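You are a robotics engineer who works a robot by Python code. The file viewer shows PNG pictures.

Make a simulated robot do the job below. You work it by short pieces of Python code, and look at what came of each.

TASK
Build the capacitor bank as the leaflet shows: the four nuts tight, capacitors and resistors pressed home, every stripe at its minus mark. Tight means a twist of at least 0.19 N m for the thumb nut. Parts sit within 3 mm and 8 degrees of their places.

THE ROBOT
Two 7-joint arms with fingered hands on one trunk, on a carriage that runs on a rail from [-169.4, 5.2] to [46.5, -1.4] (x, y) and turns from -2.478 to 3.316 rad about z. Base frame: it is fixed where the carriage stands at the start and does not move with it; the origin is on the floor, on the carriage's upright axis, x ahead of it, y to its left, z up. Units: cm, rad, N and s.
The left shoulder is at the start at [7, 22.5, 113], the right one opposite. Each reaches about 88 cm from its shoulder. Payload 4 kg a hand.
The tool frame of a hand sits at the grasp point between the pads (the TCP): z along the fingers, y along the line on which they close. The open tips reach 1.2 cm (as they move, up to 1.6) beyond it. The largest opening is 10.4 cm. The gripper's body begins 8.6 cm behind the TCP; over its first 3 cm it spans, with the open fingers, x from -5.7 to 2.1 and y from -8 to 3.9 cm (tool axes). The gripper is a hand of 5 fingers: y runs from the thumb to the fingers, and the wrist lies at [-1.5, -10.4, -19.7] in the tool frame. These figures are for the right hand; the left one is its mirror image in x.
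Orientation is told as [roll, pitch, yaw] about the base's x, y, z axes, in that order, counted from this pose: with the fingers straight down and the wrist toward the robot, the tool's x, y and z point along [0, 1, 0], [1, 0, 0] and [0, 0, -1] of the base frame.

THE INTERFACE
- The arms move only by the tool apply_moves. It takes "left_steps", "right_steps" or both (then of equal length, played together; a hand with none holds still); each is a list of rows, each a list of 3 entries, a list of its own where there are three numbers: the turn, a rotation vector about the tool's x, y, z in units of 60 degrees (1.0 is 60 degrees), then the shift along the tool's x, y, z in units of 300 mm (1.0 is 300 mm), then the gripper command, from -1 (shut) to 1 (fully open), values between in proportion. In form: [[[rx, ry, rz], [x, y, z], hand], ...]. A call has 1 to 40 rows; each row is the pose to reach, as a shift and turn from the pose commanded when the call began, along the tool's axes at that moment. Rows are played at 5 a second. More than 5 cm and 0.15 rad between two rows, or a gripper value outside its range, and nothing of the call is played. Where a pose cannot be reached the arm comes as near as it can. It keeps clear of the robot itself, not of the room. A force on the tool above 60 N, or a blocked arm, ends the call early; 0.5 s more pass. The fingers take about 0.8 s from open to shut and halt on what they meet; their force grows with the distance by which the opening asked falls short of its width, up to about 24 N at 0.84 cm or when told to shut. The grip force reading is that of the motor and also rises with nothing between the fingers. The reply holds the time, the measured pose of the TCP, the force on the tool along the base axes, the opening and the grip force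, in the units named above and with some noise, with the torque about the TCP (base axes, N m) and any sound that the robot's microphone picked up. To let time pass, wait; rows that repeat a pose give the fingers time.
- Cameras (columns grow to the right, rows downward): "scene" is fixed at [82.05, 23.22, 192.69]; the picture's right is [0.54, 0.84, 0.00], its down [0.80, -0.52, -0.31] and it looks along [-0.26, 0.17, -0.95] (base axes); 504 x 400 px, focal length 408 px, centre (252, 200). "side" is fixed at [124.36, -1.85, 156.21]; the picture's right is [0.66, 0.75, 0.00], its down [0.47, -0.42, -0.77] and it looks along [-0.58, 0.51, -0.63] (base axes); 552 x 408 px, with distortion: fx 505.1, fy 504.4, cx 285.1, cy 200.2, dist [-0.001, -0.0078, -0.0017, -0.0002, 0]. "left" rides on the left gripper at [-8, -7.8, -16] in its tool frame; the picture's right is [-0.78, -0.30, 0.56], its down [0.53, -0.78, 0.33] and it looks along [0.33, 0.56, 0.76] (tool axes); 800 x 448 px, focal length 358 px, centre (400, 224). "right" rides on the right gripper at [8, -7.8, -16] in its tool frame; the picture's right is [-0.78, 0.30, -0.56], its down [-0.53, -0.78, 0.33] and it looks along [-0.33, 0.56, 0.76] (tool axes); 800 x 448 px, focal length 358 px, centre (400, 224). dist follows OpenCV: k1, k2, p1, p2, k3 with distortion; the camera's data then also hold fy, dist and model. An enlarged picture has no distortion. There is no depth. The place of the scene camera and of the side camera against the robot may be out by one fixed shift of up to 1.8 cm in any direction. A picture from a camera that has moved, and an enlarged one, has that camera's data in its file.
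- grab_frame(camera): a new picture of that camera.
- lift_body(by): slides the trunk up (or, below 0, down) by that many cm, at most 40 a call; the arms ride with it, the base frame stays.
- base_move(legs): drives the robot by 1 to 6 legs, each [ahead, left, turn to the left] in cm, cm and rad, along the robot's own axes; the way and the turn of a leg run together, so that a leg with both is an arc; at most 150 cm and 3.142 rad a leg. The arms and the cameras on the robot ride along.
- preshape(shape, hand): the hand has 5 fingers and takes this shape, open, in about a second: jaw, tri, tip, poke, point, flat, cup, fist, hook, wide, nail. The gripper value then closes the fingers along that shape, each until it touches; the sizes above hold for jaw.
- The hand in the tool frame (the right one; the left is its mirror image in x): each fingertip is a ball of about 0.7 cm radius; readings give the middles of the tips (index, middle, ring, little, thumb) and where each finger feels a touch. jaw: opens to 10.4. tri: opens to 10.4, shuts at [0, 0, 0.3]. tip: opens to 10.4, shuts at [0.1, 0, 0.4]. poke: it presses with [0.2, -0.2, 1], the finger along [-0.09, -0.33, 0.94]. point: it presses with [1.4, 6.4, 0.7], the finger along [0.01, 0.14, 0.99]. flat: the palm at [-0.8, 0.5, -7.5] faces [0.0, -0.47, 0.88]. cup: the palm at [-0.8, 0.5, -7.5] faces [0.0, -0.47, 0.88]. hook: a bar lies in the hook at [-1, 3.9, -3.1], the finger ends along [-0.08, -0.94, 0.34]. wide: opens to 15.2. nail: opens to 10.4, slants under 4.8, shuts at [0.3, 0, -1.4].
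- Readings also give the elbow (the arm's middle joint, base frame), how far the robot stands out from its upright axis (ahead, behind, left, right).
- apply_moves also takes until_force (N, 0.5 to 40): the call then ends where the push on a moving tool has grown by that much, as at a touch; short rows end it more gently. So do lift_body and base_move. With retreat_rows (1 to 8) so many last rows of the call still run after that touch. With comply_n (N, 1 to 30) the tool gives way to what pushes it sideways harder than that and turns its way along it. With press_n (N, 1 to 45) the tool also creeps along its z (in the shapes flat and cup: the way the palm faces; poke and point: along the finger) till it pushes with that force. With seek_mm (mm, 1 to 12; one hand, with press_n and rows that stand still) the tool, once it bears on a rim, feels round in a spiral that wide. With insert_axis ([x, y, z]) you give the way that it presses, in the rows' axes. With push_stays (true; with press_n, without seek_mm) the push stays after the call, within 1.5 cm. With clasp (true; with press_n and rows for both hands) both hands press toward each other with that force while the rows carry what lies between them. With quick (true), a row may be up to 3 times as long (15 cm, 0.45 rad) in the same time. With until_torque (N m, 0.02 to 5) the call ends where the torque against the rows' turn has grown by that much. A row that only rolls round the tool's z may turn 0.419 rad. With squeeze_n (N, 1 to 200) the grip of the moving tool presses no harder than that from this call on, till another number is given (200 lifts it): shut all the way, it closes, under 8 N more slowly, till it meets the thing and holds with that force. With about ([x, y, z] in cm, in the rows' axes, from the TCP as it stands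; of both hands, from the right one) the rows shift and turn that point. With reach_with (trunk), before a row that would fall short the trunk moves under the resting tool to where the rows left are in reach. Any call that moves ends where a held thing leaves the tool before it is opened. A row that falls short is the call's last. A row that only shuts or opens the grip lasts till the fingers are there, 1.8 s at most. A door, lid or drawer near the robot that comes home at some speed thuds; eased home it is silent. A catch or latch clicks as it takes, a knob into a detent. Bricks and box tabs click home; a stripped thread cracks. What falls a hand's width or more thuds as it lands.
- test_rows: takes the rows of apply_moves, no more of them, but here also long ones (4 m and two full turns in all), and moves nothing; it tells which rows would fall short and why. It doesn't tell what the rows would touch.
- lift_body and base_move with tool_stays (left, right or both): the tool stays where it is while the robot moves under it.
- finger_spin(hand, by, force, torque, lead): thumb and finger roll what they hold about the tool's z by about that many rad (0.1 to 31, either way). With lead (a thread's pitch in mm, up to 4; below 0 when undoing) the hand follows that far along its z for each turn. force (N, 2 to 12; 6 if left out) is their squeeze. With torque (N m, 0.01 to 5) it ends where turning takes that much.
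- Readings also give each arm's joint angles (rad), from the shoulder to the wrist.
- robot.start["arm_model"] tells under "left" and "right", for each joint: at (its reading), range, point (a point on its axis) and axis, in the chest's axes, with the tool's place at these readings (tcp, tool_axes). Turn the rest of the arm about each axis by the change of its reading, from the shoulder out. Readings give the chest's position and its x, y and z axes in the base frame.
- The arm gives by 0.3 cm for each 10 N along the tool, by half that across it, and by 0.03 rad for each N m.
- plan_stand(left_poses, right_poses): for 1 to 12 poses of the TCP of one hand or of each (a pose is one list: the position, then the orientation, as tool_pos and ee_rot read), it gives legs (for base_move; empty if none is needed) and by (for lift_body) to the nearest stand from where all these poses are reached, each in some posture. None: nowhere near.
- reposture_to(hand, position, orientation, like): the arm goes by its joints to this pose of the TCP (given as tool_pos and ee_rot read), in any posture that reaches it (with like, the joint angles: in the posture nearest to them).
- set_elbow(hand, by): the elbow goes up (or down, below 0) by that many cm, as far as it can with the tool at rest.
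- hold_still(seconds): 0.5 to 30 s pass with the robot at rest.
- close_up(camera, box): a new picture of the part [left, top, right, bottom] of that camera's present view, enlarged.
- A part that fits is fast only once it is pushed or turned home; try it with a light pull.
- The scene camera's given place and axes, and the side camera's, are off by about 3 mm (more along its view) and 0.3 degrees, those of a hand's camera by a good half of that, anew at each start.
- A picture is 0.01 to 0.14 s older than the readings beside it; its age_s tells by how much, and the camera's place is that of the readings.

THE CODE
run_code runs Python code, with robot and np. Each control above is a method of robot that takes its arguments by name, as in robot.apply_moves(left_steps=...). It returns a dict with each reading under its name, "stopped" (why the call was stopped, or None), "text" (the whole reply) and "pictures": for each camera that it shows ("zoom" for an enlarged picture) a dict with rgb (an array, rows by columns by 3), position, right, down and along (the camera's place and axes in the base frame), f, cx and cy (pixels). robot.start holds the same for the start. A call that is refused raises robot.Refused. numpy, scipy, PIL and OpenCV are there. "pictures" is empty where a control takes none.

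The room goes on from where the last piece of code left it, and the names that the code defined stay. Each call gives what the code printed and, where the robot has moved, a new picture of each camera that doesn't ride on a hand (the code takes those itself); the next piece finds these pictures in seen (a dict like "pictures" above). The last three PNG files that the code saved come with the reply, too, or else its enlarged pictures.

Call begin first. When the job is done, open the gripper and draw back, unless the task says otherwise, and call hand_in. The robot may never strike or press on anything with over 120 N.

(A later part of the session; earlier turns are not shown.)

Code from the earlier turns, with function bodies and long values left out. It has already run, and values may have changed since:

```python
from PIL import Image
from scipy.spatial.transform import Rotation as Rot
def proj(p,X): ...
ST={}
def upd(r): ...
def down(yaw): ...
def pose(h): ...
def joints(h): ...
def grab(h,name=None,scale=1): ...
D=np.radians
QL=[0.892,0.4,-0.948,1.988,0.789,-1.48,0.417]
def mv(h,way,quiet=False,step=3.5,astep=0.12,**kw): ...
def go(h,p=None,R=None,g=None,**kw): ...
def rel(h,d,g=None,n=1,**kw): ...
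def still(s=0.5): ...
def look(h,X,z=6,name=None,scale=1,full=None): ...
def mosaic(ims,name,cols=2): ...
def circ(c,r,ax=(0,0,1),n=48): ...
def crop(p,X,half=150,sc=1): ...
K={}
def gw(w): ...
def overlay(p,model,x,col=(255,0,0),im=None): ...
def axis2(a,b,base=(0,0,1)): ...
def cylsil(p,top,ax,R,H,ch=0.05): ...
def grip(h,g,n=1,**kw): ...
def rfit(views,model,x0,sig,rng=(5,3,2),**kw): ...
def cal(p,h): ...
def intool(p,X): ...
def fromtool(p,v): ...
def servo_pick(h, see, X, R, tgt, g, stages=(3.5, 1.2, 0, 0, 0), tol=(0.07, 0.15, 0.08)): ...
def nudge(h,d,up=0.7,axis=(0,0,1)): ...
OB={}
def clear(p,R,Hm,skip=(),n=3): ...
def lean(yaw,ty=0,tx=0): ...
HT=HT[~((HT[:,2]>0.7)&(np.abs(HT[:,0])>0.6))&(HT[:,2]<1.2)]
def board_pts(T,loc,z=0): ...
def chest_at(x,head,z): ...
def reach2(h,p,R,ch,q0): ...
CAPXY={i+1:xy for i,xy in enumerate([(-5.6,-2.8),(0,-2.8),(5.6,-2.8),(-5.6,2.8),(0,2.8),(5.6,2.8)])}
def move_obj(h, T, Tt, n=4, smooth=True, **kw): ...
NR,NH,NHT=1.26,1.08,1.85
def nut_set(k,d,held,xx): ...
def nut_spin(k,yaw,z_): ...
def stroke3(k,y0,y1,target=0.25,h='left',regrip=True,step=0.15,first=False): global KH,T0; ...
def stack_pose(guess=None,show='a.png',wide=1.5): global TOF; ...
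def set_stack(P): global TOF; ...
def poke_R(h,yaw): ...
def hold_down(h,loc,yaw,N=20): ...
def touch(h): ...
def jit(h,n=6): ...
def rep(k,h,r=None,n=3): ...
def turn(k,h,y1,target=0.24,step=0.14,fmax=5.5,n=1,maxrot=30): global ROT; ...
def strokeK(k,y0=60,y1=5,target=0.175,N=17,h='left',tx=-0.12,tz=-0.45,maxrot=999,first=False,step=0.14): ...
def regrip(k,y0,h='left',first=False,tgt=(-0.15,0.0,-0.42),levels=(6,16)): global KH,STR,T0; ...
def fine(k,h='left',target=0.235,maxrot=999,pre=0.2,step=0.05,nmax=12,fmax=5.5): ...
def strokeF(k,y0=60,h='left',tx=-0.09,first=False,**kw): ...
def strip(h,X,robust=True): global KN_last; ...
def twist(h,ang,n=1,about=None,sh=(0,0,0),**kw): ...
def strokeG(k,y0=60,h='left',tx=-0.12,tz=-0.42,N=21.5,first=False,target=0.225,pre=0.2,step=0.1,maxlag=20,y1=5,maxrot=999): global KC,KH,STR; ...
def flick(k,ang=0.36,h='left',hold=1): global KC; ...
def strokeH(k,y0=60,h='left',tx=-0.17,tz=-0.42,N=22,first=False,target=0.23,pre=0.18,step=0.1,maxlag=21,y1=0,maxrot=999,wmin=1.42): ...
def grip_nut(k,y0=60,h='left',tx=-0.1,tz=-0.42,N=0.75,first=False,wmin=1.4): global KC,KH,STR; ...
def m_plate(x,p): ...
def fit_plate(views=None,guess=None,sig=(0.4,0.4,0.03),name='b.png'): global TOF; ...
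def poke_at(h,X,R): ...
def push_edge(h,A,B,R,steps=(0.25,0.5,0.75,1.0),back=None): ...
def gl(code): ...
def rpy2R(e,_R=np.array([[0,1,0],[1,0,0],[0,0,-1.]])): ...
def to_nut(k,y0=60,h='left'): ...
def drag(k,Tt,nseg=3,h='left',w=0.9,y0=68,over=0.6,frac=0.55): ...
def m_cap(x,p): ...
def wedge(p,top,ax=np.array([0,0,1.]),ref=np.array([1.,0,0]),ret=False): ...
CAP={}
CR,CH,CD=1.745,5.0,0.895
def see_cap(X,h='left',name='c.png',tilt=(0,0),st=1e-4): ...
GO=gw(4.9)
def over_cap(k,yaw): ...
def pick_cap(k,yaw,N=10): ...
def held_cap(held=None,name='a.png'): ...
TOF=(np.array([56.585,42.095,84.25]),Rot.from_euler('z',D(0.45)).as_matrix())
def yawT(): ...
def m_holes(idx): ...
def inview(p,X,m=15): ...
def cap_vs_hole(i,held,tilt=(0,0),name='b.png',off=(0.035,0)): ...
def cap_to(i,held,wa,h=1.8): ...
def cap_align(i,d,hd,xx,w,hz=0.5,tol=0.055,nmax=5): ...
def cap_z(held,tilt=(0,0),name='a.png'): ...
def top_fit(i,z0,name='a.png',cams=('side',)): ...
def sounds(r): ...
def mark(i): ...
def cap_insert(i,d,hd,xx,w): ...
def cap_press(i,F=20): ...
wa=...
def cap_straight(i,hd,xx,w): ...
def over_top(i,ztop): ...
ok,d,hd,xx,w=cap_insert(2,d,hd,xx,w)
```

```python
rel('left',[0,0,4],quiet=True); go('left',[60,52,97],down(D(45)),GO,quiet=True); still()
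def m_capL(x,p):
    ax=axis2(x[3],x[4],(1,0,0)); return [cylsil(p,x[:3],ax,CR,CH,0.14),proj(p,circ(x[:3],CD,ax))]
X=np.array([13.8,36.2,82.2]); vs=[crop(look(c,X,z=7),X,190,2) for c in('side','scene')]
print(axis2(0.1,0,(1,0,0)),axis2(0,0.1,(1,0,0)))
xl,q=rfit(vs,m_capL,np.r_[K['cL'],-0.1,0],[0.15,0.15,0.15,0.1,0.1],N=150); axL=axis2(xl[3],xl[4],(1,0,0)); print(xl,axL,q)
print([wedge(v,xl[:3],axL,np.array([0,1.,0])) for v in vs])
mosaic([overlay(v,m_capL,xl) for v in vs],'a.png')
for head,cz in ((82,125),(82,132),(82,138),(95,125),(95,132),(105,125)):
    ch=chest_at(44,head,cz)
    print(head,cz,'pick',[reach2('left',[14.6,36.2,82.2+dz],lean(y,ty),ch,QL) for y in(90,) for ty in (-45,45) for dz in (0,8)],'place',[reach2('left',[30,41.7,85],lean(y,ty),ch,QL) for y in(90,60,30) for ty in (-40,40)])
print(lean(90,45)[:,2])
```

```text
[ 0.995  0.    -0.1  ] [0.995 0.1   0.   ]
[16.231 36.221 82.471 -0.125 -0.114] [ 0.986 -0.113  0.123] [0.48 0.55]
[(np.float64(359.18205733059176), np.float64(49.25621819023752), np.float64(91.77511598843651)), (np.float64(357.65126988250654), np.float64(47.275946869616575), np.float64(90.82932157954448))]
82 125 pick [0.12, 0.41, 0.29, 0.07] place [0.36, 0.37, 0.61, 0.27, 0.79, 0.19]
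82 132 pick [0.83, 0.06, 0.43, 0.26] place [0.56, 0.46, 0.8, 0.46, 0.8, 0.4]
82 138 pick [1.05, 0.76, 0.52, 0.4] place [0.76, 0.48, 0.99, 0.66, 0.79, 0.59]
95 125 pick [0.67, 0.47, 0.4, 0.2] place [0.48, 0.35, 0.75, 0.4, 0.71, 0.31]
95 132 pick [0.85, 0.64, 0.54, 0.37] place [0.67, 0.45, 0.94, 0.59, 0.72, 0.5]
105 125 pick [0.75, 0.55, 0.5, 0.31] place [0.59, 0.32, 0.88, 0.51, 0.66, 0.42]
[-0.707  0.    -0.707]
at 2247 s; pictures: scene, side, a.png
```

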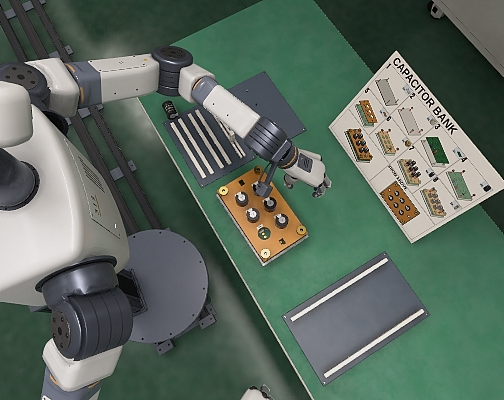

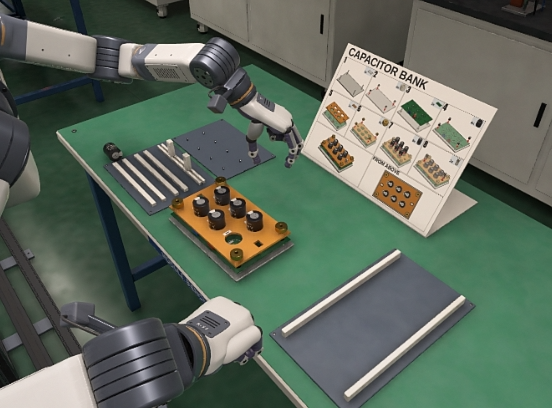

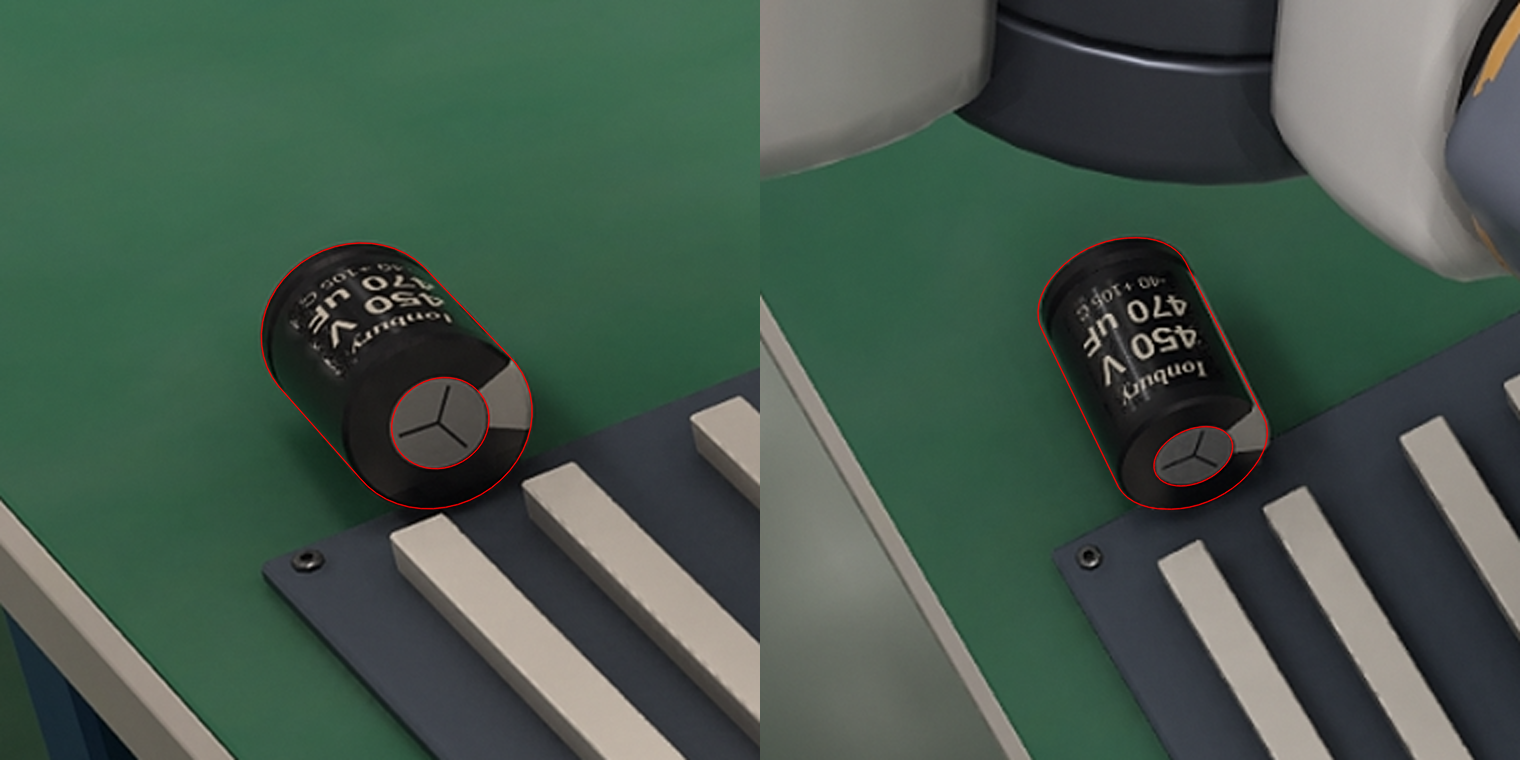

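```python
r=upd(robot.lift_body(by=8)); print(ST['chest position'],ST['left_tool_pos'],ST['right_tool_pos'])
RP=lean(np.degrees(np.arctan2(axL[1],axL[0]))+90,36); topL=xl[:3].copy()
G_=topL-1.6*axL; TCP_=G_-RP@np.array([-0.05,0.05,0.35]); tgtL=RP.T@(topL-TCP_); print(TCP_,tgtL,RP.T@axL)
print(clear(TCP_,RP,HT,(),n=3))
mv('left',[([35,45,102],down(D(65)),GO),([20,38,97],lean(83,10),GO)],quiet=True); joints('left')
go('left',TCP_-RP[:,2]*7,RP,GO,quiet=True); still(); joints('left')
def see_capL(X,name='c.png'):
    pz=look('left',np.array(X)-axL*2,z=2.4)
    xx,q=rfit([pz],m_capL,np.r_[X,xl[3:5]],[0.15,0.15,0.1,0.01,0.01],N=80)
    Image.fromarray(overlay(pz,m_capL,xx)).save(name); return xx,q,pz
xx,q,pz=see_capL(topL); print(xx,q)
```

```text
[44.04, -1.32, 133.67] [60.04, 51.8, 104.98] [92.0, 16.08, 108.01]
[14.812 36.333 82.587] [-1.219  0.05  -0.742] [-0.731  0.    -0.683]
[(1.26, 'rack', [-0.5, 2.3, 0.8]), (1.42, 'rails', [-1.1, 2.6, -0.7]), (1.48, 'table', [-0.2, -2.8, 1.1])]
left q [ 0.421  1.335 -1.133  2.482  0.185 -1.299  1.3  ] margin [1.57 1.23 1.43 0.03 2.68 0.71 1.7 ] elbow [-9.38, 17.78, 124.83] chest z 133.43
left q [ 0.349  0.953 -1.372  2.224 -0.257 -1.745  1.136] margin [1.5  1.35 1.19 0.29 2.61 0.26 1.87] elbow [-2.51, 20.05, 113.54] chest z 133.42
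[16.081 36.158 82.284 -0.13  -0.123] [0.83 0.25]
at 2254 s; pictures: scene, side, c.png
```

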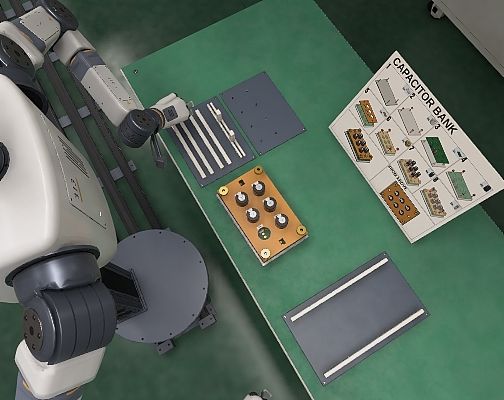

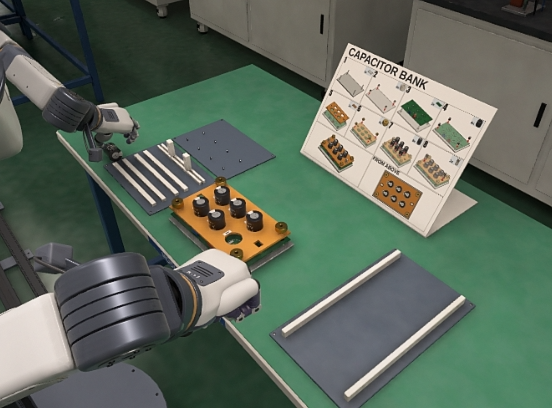

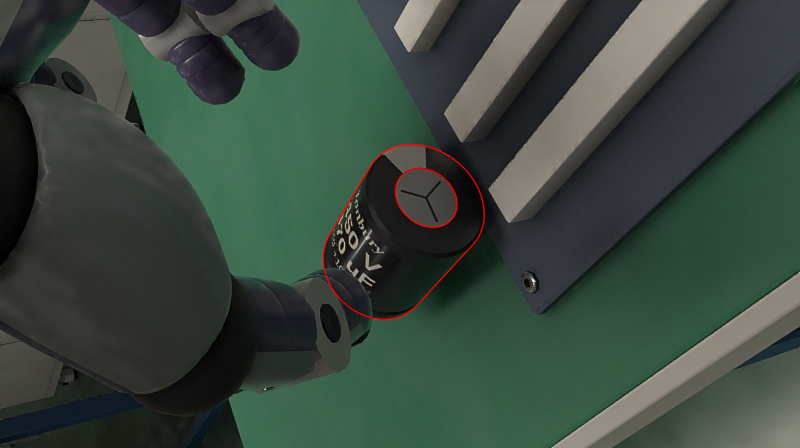

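```python
xx,pz=servo_pick('left',see_capL,xx[:3],RP,tgtL,GO,stages=(3.5,1.2,0,0,0),tol=(0.1,0.08,0.12)); print(ST['left_mean force'])
grip('left',-1,squeeze_n=4); grip('left',-1,squeeze_n=8,n=2)
r=rel('left',[0,0,1.5],n=4); rel('left',[0,0,6],n=3,quiet=True); still()
def held_any(hd,axh,cams=('side',),name='a.png',st=0.08):
    pf=cal(grab('left'),'left'); X=fromtool(pf,hd); ax=pf['tR']@axh; c=X-ax*2.5
    V=[look('left',c,z=2.5)]+[crop(look(cm,c),c,170,2) for cm in cams]; X=fromtool(V[0],hd)
    def m(x,p):
        a_=axis2(x[3],x[4],ax); return [cylsil(p,x[:3],a_,CR,CH,0.14),proj(p,circ(x[:3],CD,a_))]
    xx,q=rfit(V,m,np.r_[X,0,0],[0.15,0.15,0.15,st,st],N=140); a_=axis2(xx[3],xx[4],ax)
    hd=intool(V[0],xx[:3]); axh=V[0]['tR'].T@a_; print('held',hd,'axis in hand',axh,'world top',xx[:3],'axis',a_,q)
    mosaic([overlay(v,m,xx) for v in V],name); return hd,axh,xx[:3],a_,V
hd,axh,topw,axw,V_=held_any(tgtL,RP.T@axL,cams=('side','scene'))
```

```text
stage 0 X [15.991 36.193 82.262 -0.126 -0.118] [0.73 0.32] err [ 0.509 -0.     3.765]
 stage 1 X [15.855 36.223 82.37  -0.13  -0.126] [0.74 0.39] err [-0.136 -0.018  1.105]
 stage 2 X [16.046 36.221 82.37  -0.12  -0.118] [0.66 0.27] err [ 0.045  0.028 -0.01 ]
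[0.11, -0.51, 0.08]
t=2259.0 left p=[14.6, 36.36, 82.32] rpy=[0.626, -0.002, 1.455] F=[0.6, 0.2, 0.3] T=[0.01, -0.01, 0.01] w=2.94 ff=4.0 | left_touch: [[-0.7, 1.67, 0.28], [0.73, 1.68, 0.53], -, -, [-0.01, -1.82, 0.28]] / left joints allow a turn about the tool's z of: [4.712, -2.443]
t=2259.6 left p=[14.61, 36.36, 82.33] rpy=[0.626, -0.002, 1.455] F=[-0.1, 0.2, -0.4] T=[0.0, -0.05, 0.03] w=2.77 ff=8.0 | left_touch: [[-0.69, 1.59, 0.31], [0.78, 1.65, 0.46], -, -, [-0.08, -1.85, 0.3]] / left joints allow a turn about the tool's z of: [4.712, -2.443]
t=2260.7 left p=[14.51, 36.27, 83.93] rpy=[0.625, -0.004, 1.455] F=[-0.7, 0.4, -0.7] T=[0.02, 0.01, 0.01] w=2.81 ff=8.1 | left_touch: [[-0.67, 1.62, 0.15], [0.77, 1.6, 0.47], -, -, [-0.1, -1.74, 0.3]] / left joints allow a turn about the tool's z of: [4.712, -2.269]
held [-1.128 -0.111 -0.857] axis in hand [-0.711  0.01  -0.703] world top [16.044 35.955 89.918] axis [ 0.982 -0.106  0.154] [0.3  0.47]
at 2262 s; pictures: scene, side, c.png, a.png
```

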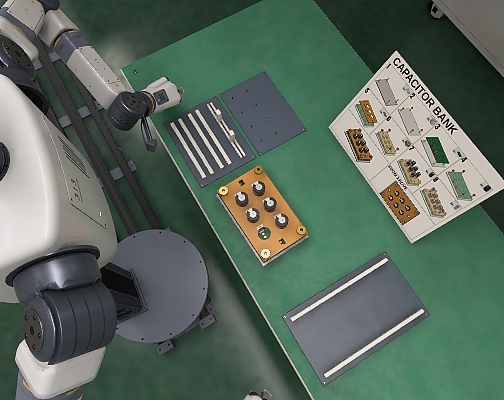

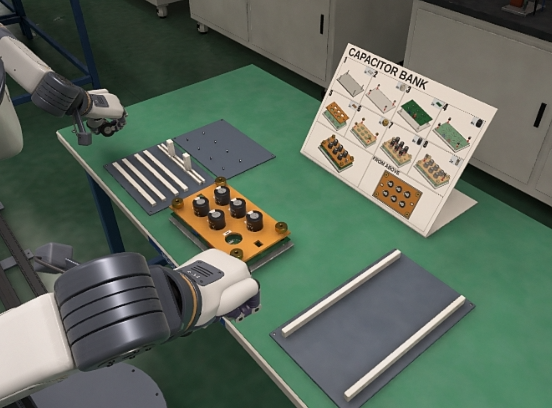

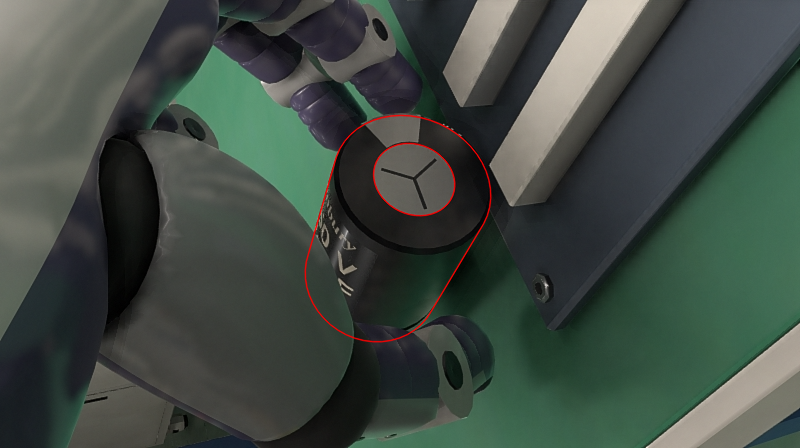

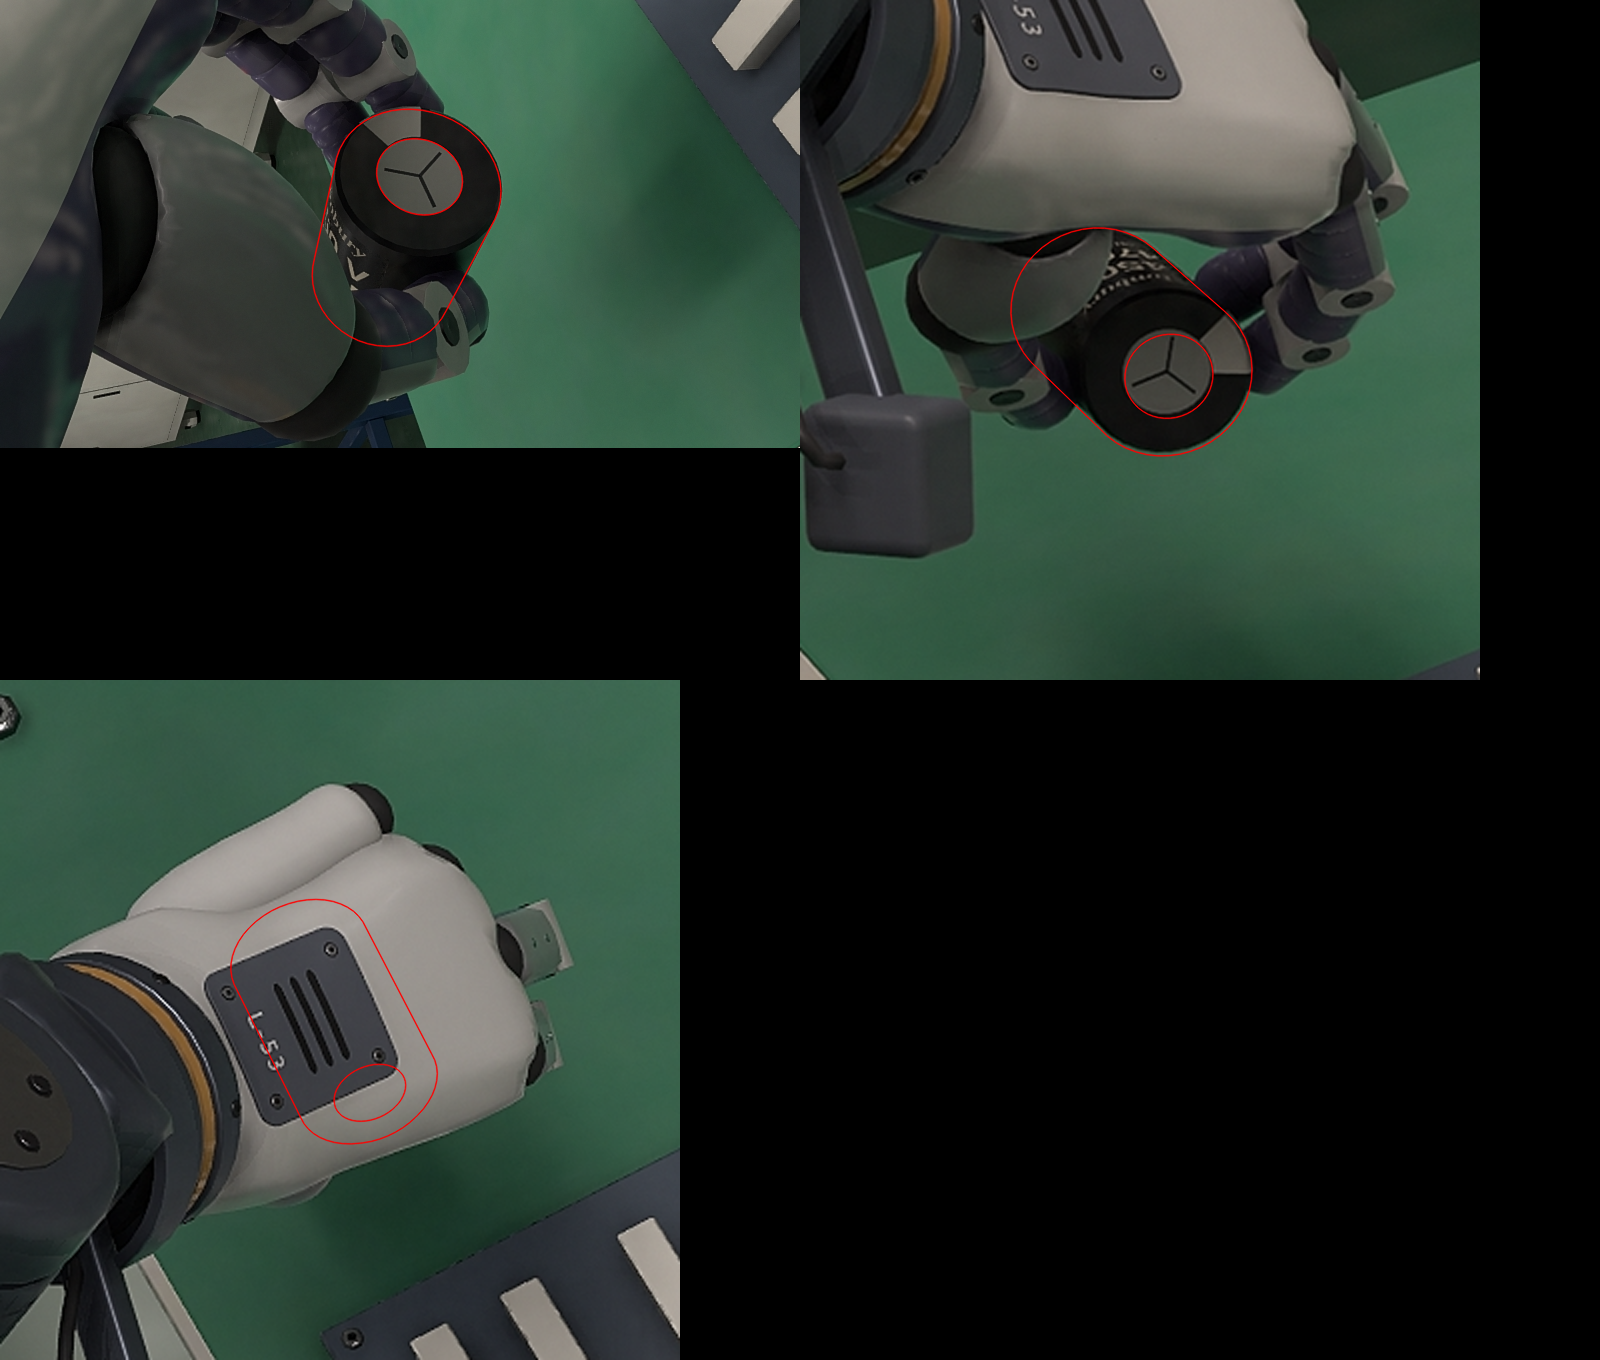

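```python
SPOT=np.array([33.0,35.72,86.5])
def upright_R(axh,yaw):
    Rb=lean(yaw,-45); a_=Rb@axh; v=np.cross(a_,[0,0,1]); return Rot.from_rotvec(v/np.linalg.norm(v)*np.arcsin(np.linalg.norm(v))).as_matrix()@Rb
RU=upright_R(axh,82); pU=SPOT-RU@hd; print(pU,clear(pU,RU,HT,(),n=4))
mv('left',[([22,37,91.5],lean(83,10),-1),([29,36,91],lean(82,-20),-1),(pU+[0,0,4],RU,-1)],step=2,astep=0.07); still(); joints('left')
hd,axh,topw,axw,V_=held_any(hd,axh,cams=('side','scene'))
```

```text
[32.836 35.87  85.097] [(2.48, 'rails', [5.8, -1.0, -4.3]), (3.53, 'rack', [5.8, -1.0, -4.3]), (3.88, 'table', [5.8, -1.0, -4.3]), (6.24, 'r1', [-0.5, 4.4, -3.1])]
t=2267.1 left p=[32.87, 36.32, 88.9] rpy=[-0.791, -0.012, 1.436] F=[-0.5, -0.7, -0.2] T=[-0.02, 0.0, 0.03] w=2.73 ff=7.5 | left_touch: [[-0.81, 1.56, 0.33], [0.81, 1.66, 0.54], -, -, [-0.21, -1.77, 0.28]] / left joints allow a turn about the tool's z of: [5.585, -2.443]
left q [-0.038  1.134 -0.902  2.051 -0.269 -0.192  2.025] margin [1.11 1.43 1.66 0.46 2.59 1.82 0.98] elbow [-7.09, 13.48, 117.65] chest z 133.43
held [-1.212  0.061 -0.838] axis in hand [-0.701  0.009 -0.713] world top [33.396 36.214 90.356] axis [-0.016 -0.001  1.   ] [0.42 0.51]
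at 2268 s; pictures: scene, side, a.png
```

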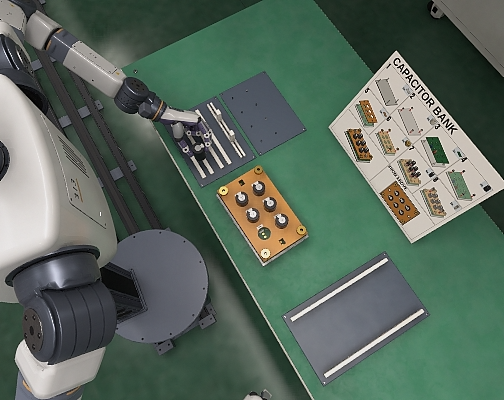

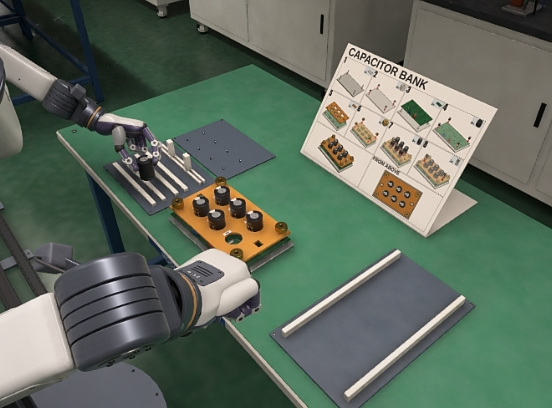

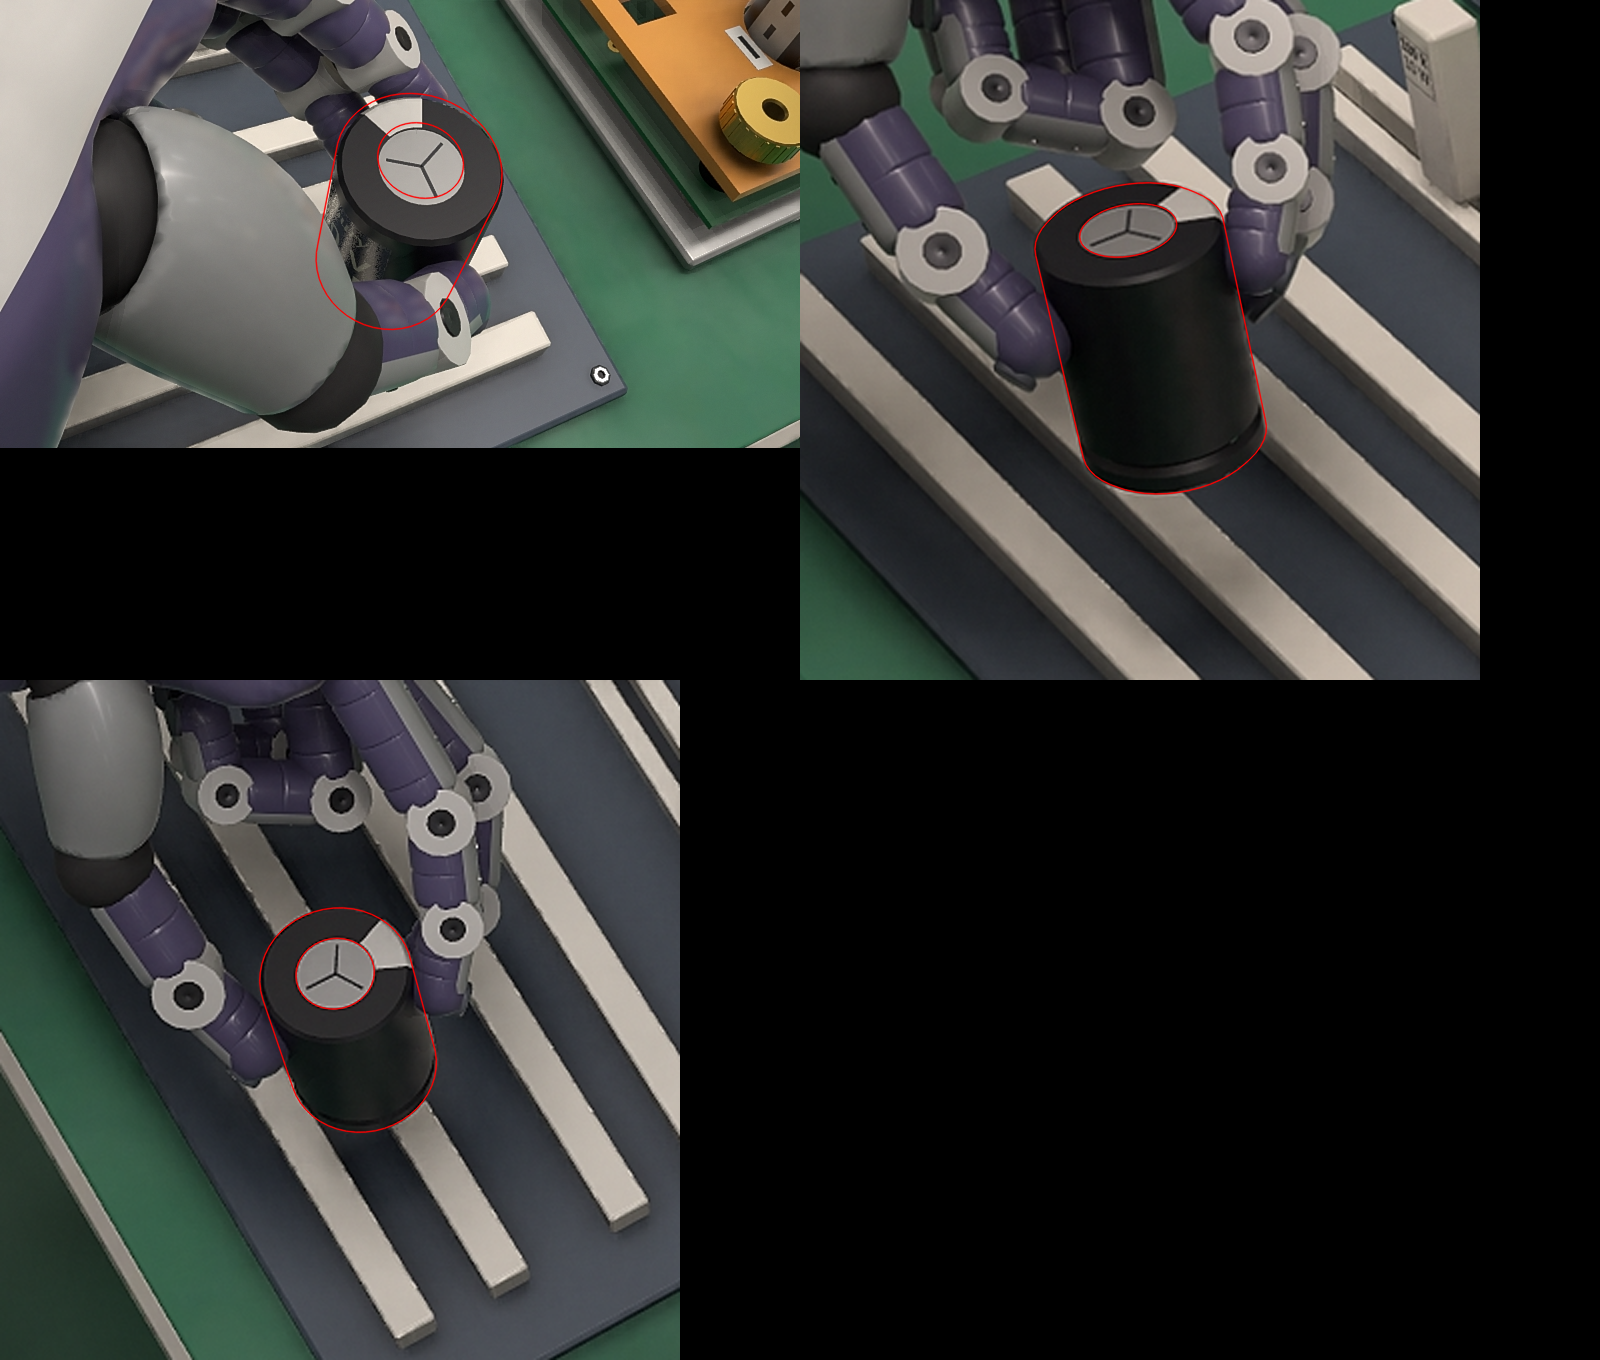

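```python
def cap_world(X,name='a.png'):
    c=np.array(X)-[0,0,2.3]; V=[crop(look(cm,c),c,150,2) for cm in('side','scene')]
    xs,q=rfit(V,m_cap,np.r_[X,0,0,CR,CH,CD],[0.15,0.15,0.15,0.02,0.02,1e-4,1e-4,1e-4],N=80); w=[wedge(v,xs[:3])[0] for v in V]
    bot=xs[:3]-axis2(*xs[3:5])*CH; print('top',xs[:3],'tilt',xs[3:5],'bottom',bot,q,'wedge',np.round(w,1)); mosaic([overlay(v,m_cap,xs) for v in V],name); return xs,bot,np.mean(w)
dd=np.r_[0,35.72-topw[1],-1.6]; rel('left',dd,n=2,quiet=True); rel('left',[0,0,-0.9],n=2,quiet=True); still()
xs,bot,wa=cap_world(topw+dd+[0,0,-0.9])
for it in range(3):
    if abs(bot[1]-35.71)<0.09: break
    e_=np.r_[0,(35.71-bot[1])*0.85,0]; nudge('left',e_,up=0.5); xs,bot,wa=cap_world(xs[:3]+e_)
if abs(bot[1]-35.71)<0.13:
    r=rel('left',[0,0,-(xs[2]-86.5)-0.4],n=14,until_force=2.5,quiet=True); print(still()['left_mean force'])
    xs,bot,wa=cap_world(np.r_[xs[:2],86.55])
```

```text
top [33.312 35.7   88.001] tilt [-0.017 -0.004] bottom [33.396 35.722 83.002] [0.52 0.46] wedge [89.5 87.8]
t=2272.8 left p=[32.93, 35.8, 84.93] rpy=[-0.79, -0.012, 1.436] F=[-0.5, 0.4, 1.0] T=[-0.01, 0.03, 0.03] w=2.87 ff=7.9 STOP:stopped in row 14 (left hand): the force on the tool changed by as much as was asked; the commanded pose now lies on the row's line, as far along as the tool got | left_touch: [[-0.85, 1.59, 0.16], [0.73, 1.61, 0.52], -, -, [-0.14, -1.79, 0.28]] / left joints allow a turn about the tool's z of: [5.411, -2.618] / stopped in row 14 (left hand): the force on the tool changed by as much as was asked; the commanded pose now lies on the row's line, as far along as the tool got
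[0.07, 0.36, 0.36]
top [33.208 35.593 86.527] tilt [-0.01  -0.004] bottom [33.256 35.612 81.528] [0.6  0.47] wedge [89.8 88. ]
at 2273 s; pictures: scene, side, a.png
```

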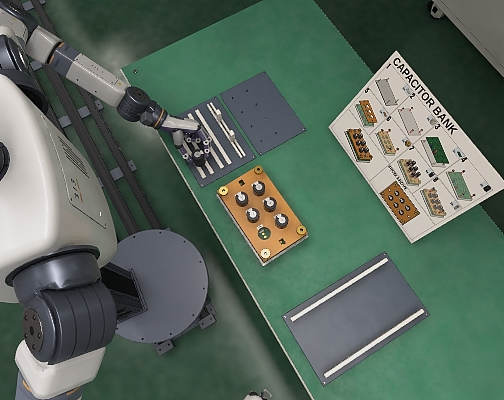

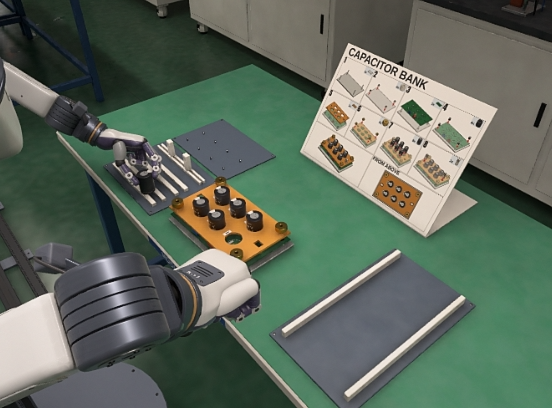

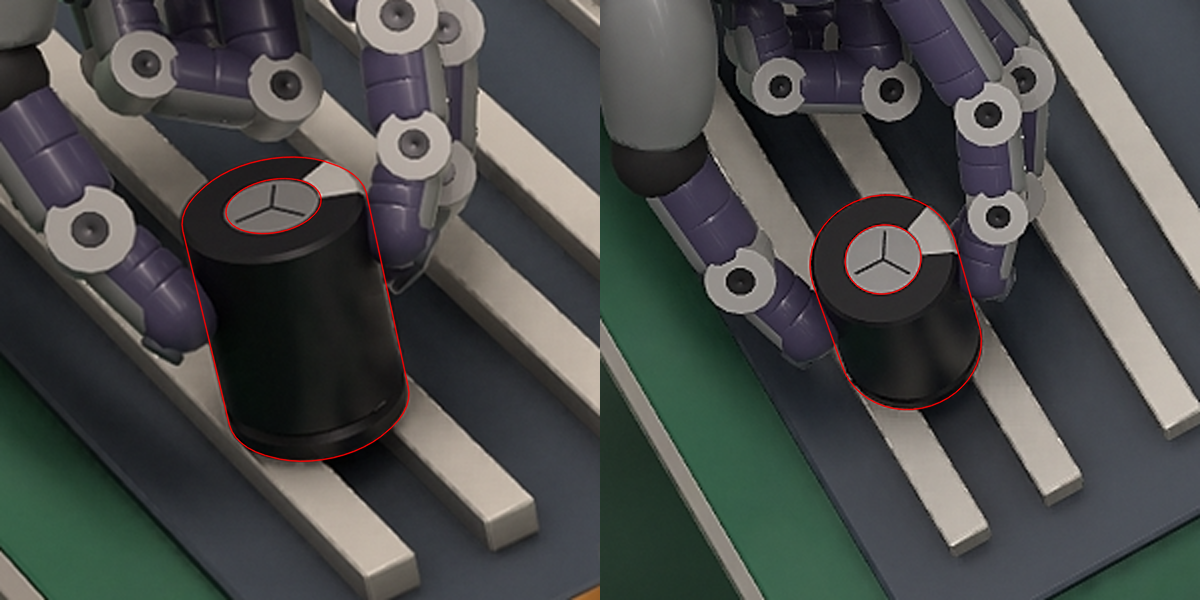

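```python
grip('left',gw(5.4),squeeze_n=5,quiet=True); p0,Rr=pose('left'); rel('left',-Rr[:,2]*4,n=4,quiet=True); rel('left',[0,0,5],n=2,quiet=True); still()
xs,bot,wa=cap_world(xs[:3]); CAP['cL']=(np.r_[xs[:2],86.5],wa); OB['cL']=('cyl',xs[:2],1.76,86.55)
mv('left',[([31,38,95],lean(70,-20),GO),([33,40,95],down(D(45)),GO)],quiet=True); joints('left')
r=upd(robot.lift_body(by=-5,tool_stays='both')); print(r['stopped'],ST['chest position']); joints('left')
over_cap('cL',-43); hd,xx,wa=pick_cap('cL',-43)
```

```text
top [33.262 35.606 86.493] tilt [ 0.005 -0.002] bottom [33.236 35.616 81.493] [0.59 0.48] wedge [89.7 88.1]
left q [ 0.792  1.115 -1.414  2.274  0.534 -0.857  0.733] margin [1.94 1.45 1.15 0.24 2.33 1.15 2.27] elbow [-5.18, 24.73, 122.16] chest z 133.51
None [44.01, -1.45, 128.64]
left q [ 0.899  1.157 -1.381  2.368  0.67  -0.939  0.717] margin [2.05 1.41 1.18 0.15 2.19 1.07 2.28] elbow [-5.72, 24.88, 119.48] chest z 128.64
[(3.1, 'rails', [-0.2, -2.8, 1.1]), (4.15, 'rack', [-0.2, -2.8, 1.1])]
left q [ 1.051  0.958 -1.527  1.953  1.798 -1.133 -1.37 ] margin [1.92 1.36 1.04 0.56 1.06 0.87 1.63] elbow [-1.03, 30.61, 118.25] chest z 128.55
[33.046 35.463 86.432] [0.8  0.28] (np.float64(86.43889708911098), np.float64(48.33545757211178), np.float64(109.87721162278444))
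 stage 0 X [33.053 35.437 86.446 -0.     0.   ] [0.75 0.26] err [-0.112 -0.173  2.765]
 stage 1 X [32.989 35.504 86.399  0.    -0.   ] [0.74 0.31] err [-0.072 -0.009  0.804]
 stage 2 X [33.015 35.52  86.369  0.    -0.   ] [0.73 0.29] err [ 0.058 -0.065  0.   ]
t=2290.3 left p=[32.99, 35.59, 85.58] rpy=[0.003, 0.001, -0.754] F=[-0.1, -0.6, 1.0] T=[0.01, -0.04, 0.01] w=2.86 ff=5.6 | left_touch: [[-0.66, 1.49, 0.39], [0.6, 1.55, 0.47], -, -, [-0.02, -1.83, 0.29]] / left joints allow a turn about the tool's z of: [2.967, -2.967]
t=2291.0 left p=[32.99, 35.59, 85.57] rpy=[0.003, 0.001, -0.754] F=[-0.3, -0.5, -0.4] T=[-0.03, 0.0, 0.0] w=2.79 ff=10.5 | left_touch: [[-0.74, 1.51, 0.42], [0.67, 1.53, 0.36], -, -, [-0.02, -1.81, 0.32]] / left joints allow a turn about the tool's z of: [2.967, -2.967]
t=2292.2 left p=[32.86, 35.63, 87.66] rpy=[0.003, 0.001, -0.754] F=[0.0, 0.0, -1.2] T=[-0.01, 0.01, -0.02] w=2.81 ff=10.2 | left_touch: [[-0.66, 1.52, 0.39], [0.74, 1.53, 0.39], -, -, [0.09, -1.79, 0.33]] / left joints allow a turn about the tool's z of: [2.967, -3.491]
held [ 0.067 -0.056 -0.811] tilt [-0.032 -0.028] [0.33 0.68] [[86.5, 48.2, 77.2], [299.5, 49.7, 140.4]]
at 2294 s; pictures: scene, side, c.png, a.png
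```

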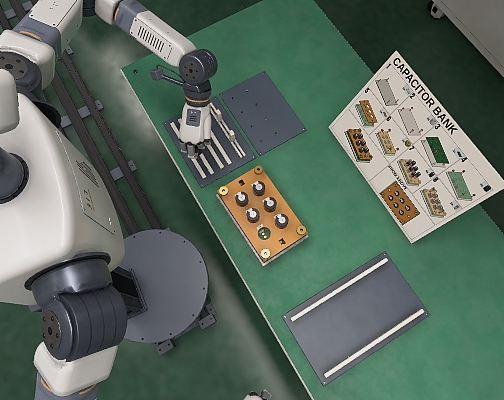

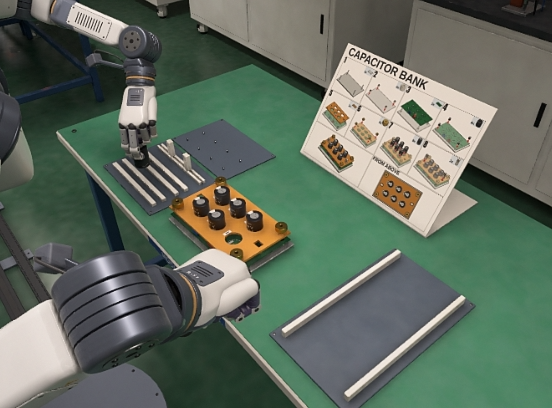

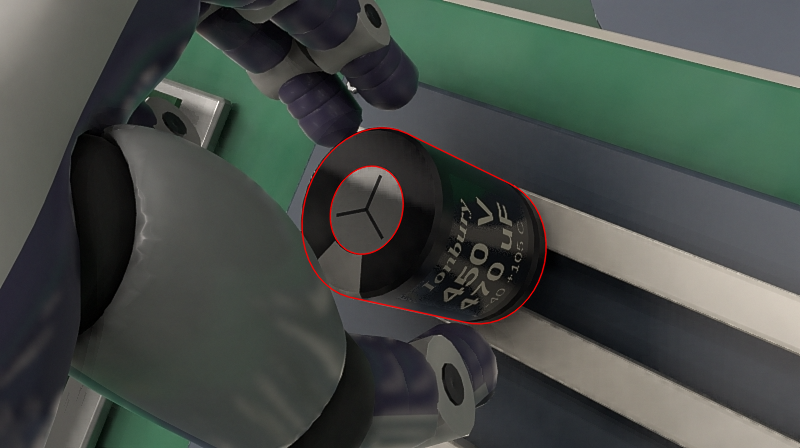

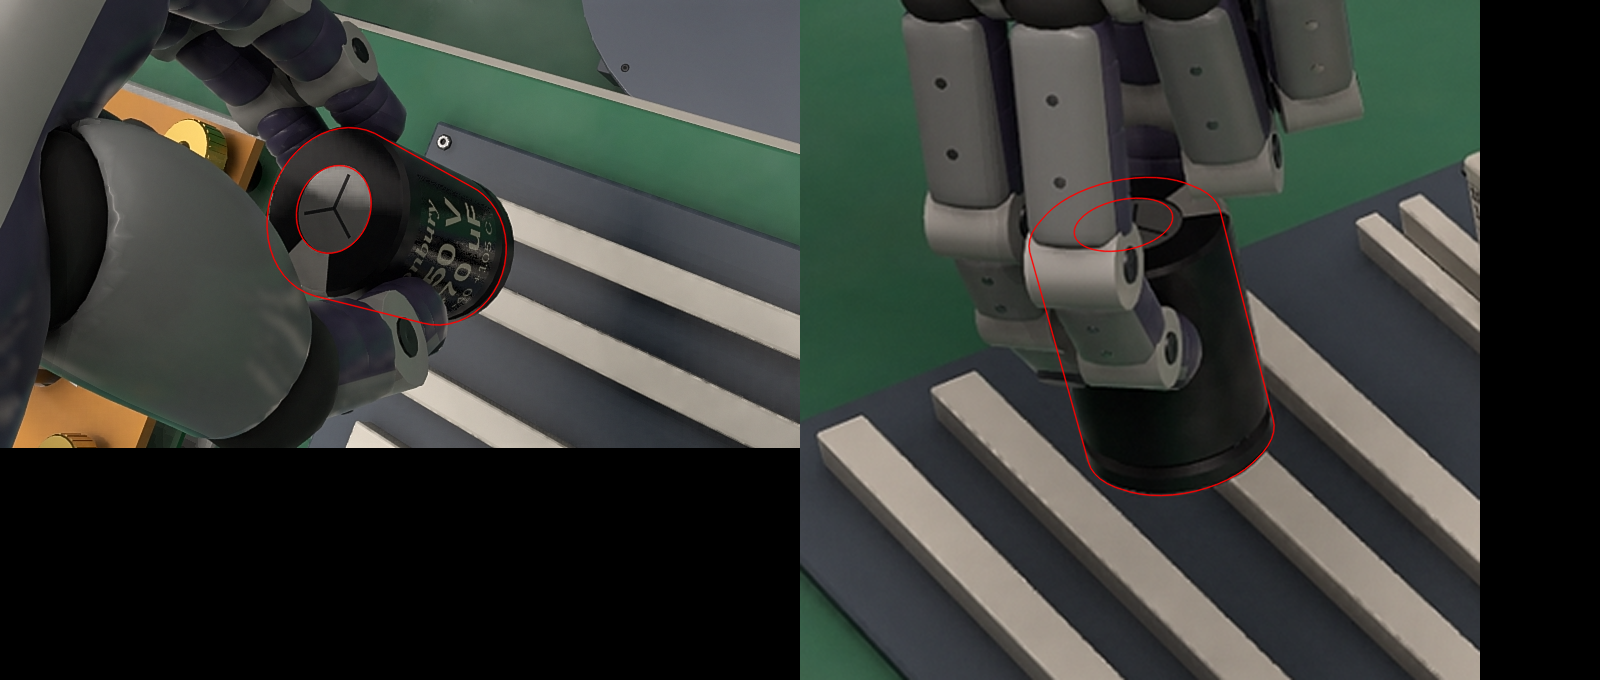

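```python
rel('right',[2,-2,-11],quiet=True)
def slot_poly(T,sx,z=84.25,w=1.75,h=1.35):
    c=np.array([[-w/2,-h/2],[w/2,-h/2],[w/2,h/2],[-w/2,h/2]])+[sx,0]; P_=np.array([board_pts(T,a)[0] for a in c]); P_[:,2]=z; return P_
def m_holes(idx):
    def m(x,p):
        T=(np.r_[x[0],x[1],84.25],TOF[1]); o=[proj(p,circ(board_pts(T,CAPXY[i])[0],1.812,np.array([0,0,1.]))) for i in idx]
        if inview(p,board_pts(TOF,(10.2,0))[0]): o.append(proj(p,slot_poly(T,10.2)))
        Xn=board_pts(TOF,(10.57,-5.8))[0]+[0,0,1.8]
        if inview(p,Xn): o.append(proj(p,circ(board_pts(T,(10.57,-5.8))[0]+[0,0,1.82],NR-0.08,np.array([0,0,1.]))))
        return o
    return m
d,hd,xx,w=cap_to(3,np.array([0.03,-0.05,-0.78]),87.3)
```

```text
yaw 49.94898224713591
left q [ 0.876  0.166 -1.463  1.822  0.349 -1.36   1.033] margin [2.03 0.57 1.1  0.69 2.51 0.65 1.97] elbow [22.52, 34.99, 107.27] chest z 128.4
 holes [3] [56.673 42.217] [0.71 0.27]
 holes [3] [56.523 42.109] [0.63 0.36]
 cap top [62.315 39.223 91.126] tilt [0.001 0.005] [0.66 0.34] bottom-hole [ 0.069 -0.144  1.876] held [ 0.017 -0.099 -0.782] wedge [[177.5, 48.6, 105.9], [178.1, 47.5, 94.4]]
at 2300 s; pictures: scene, side, b.png
```

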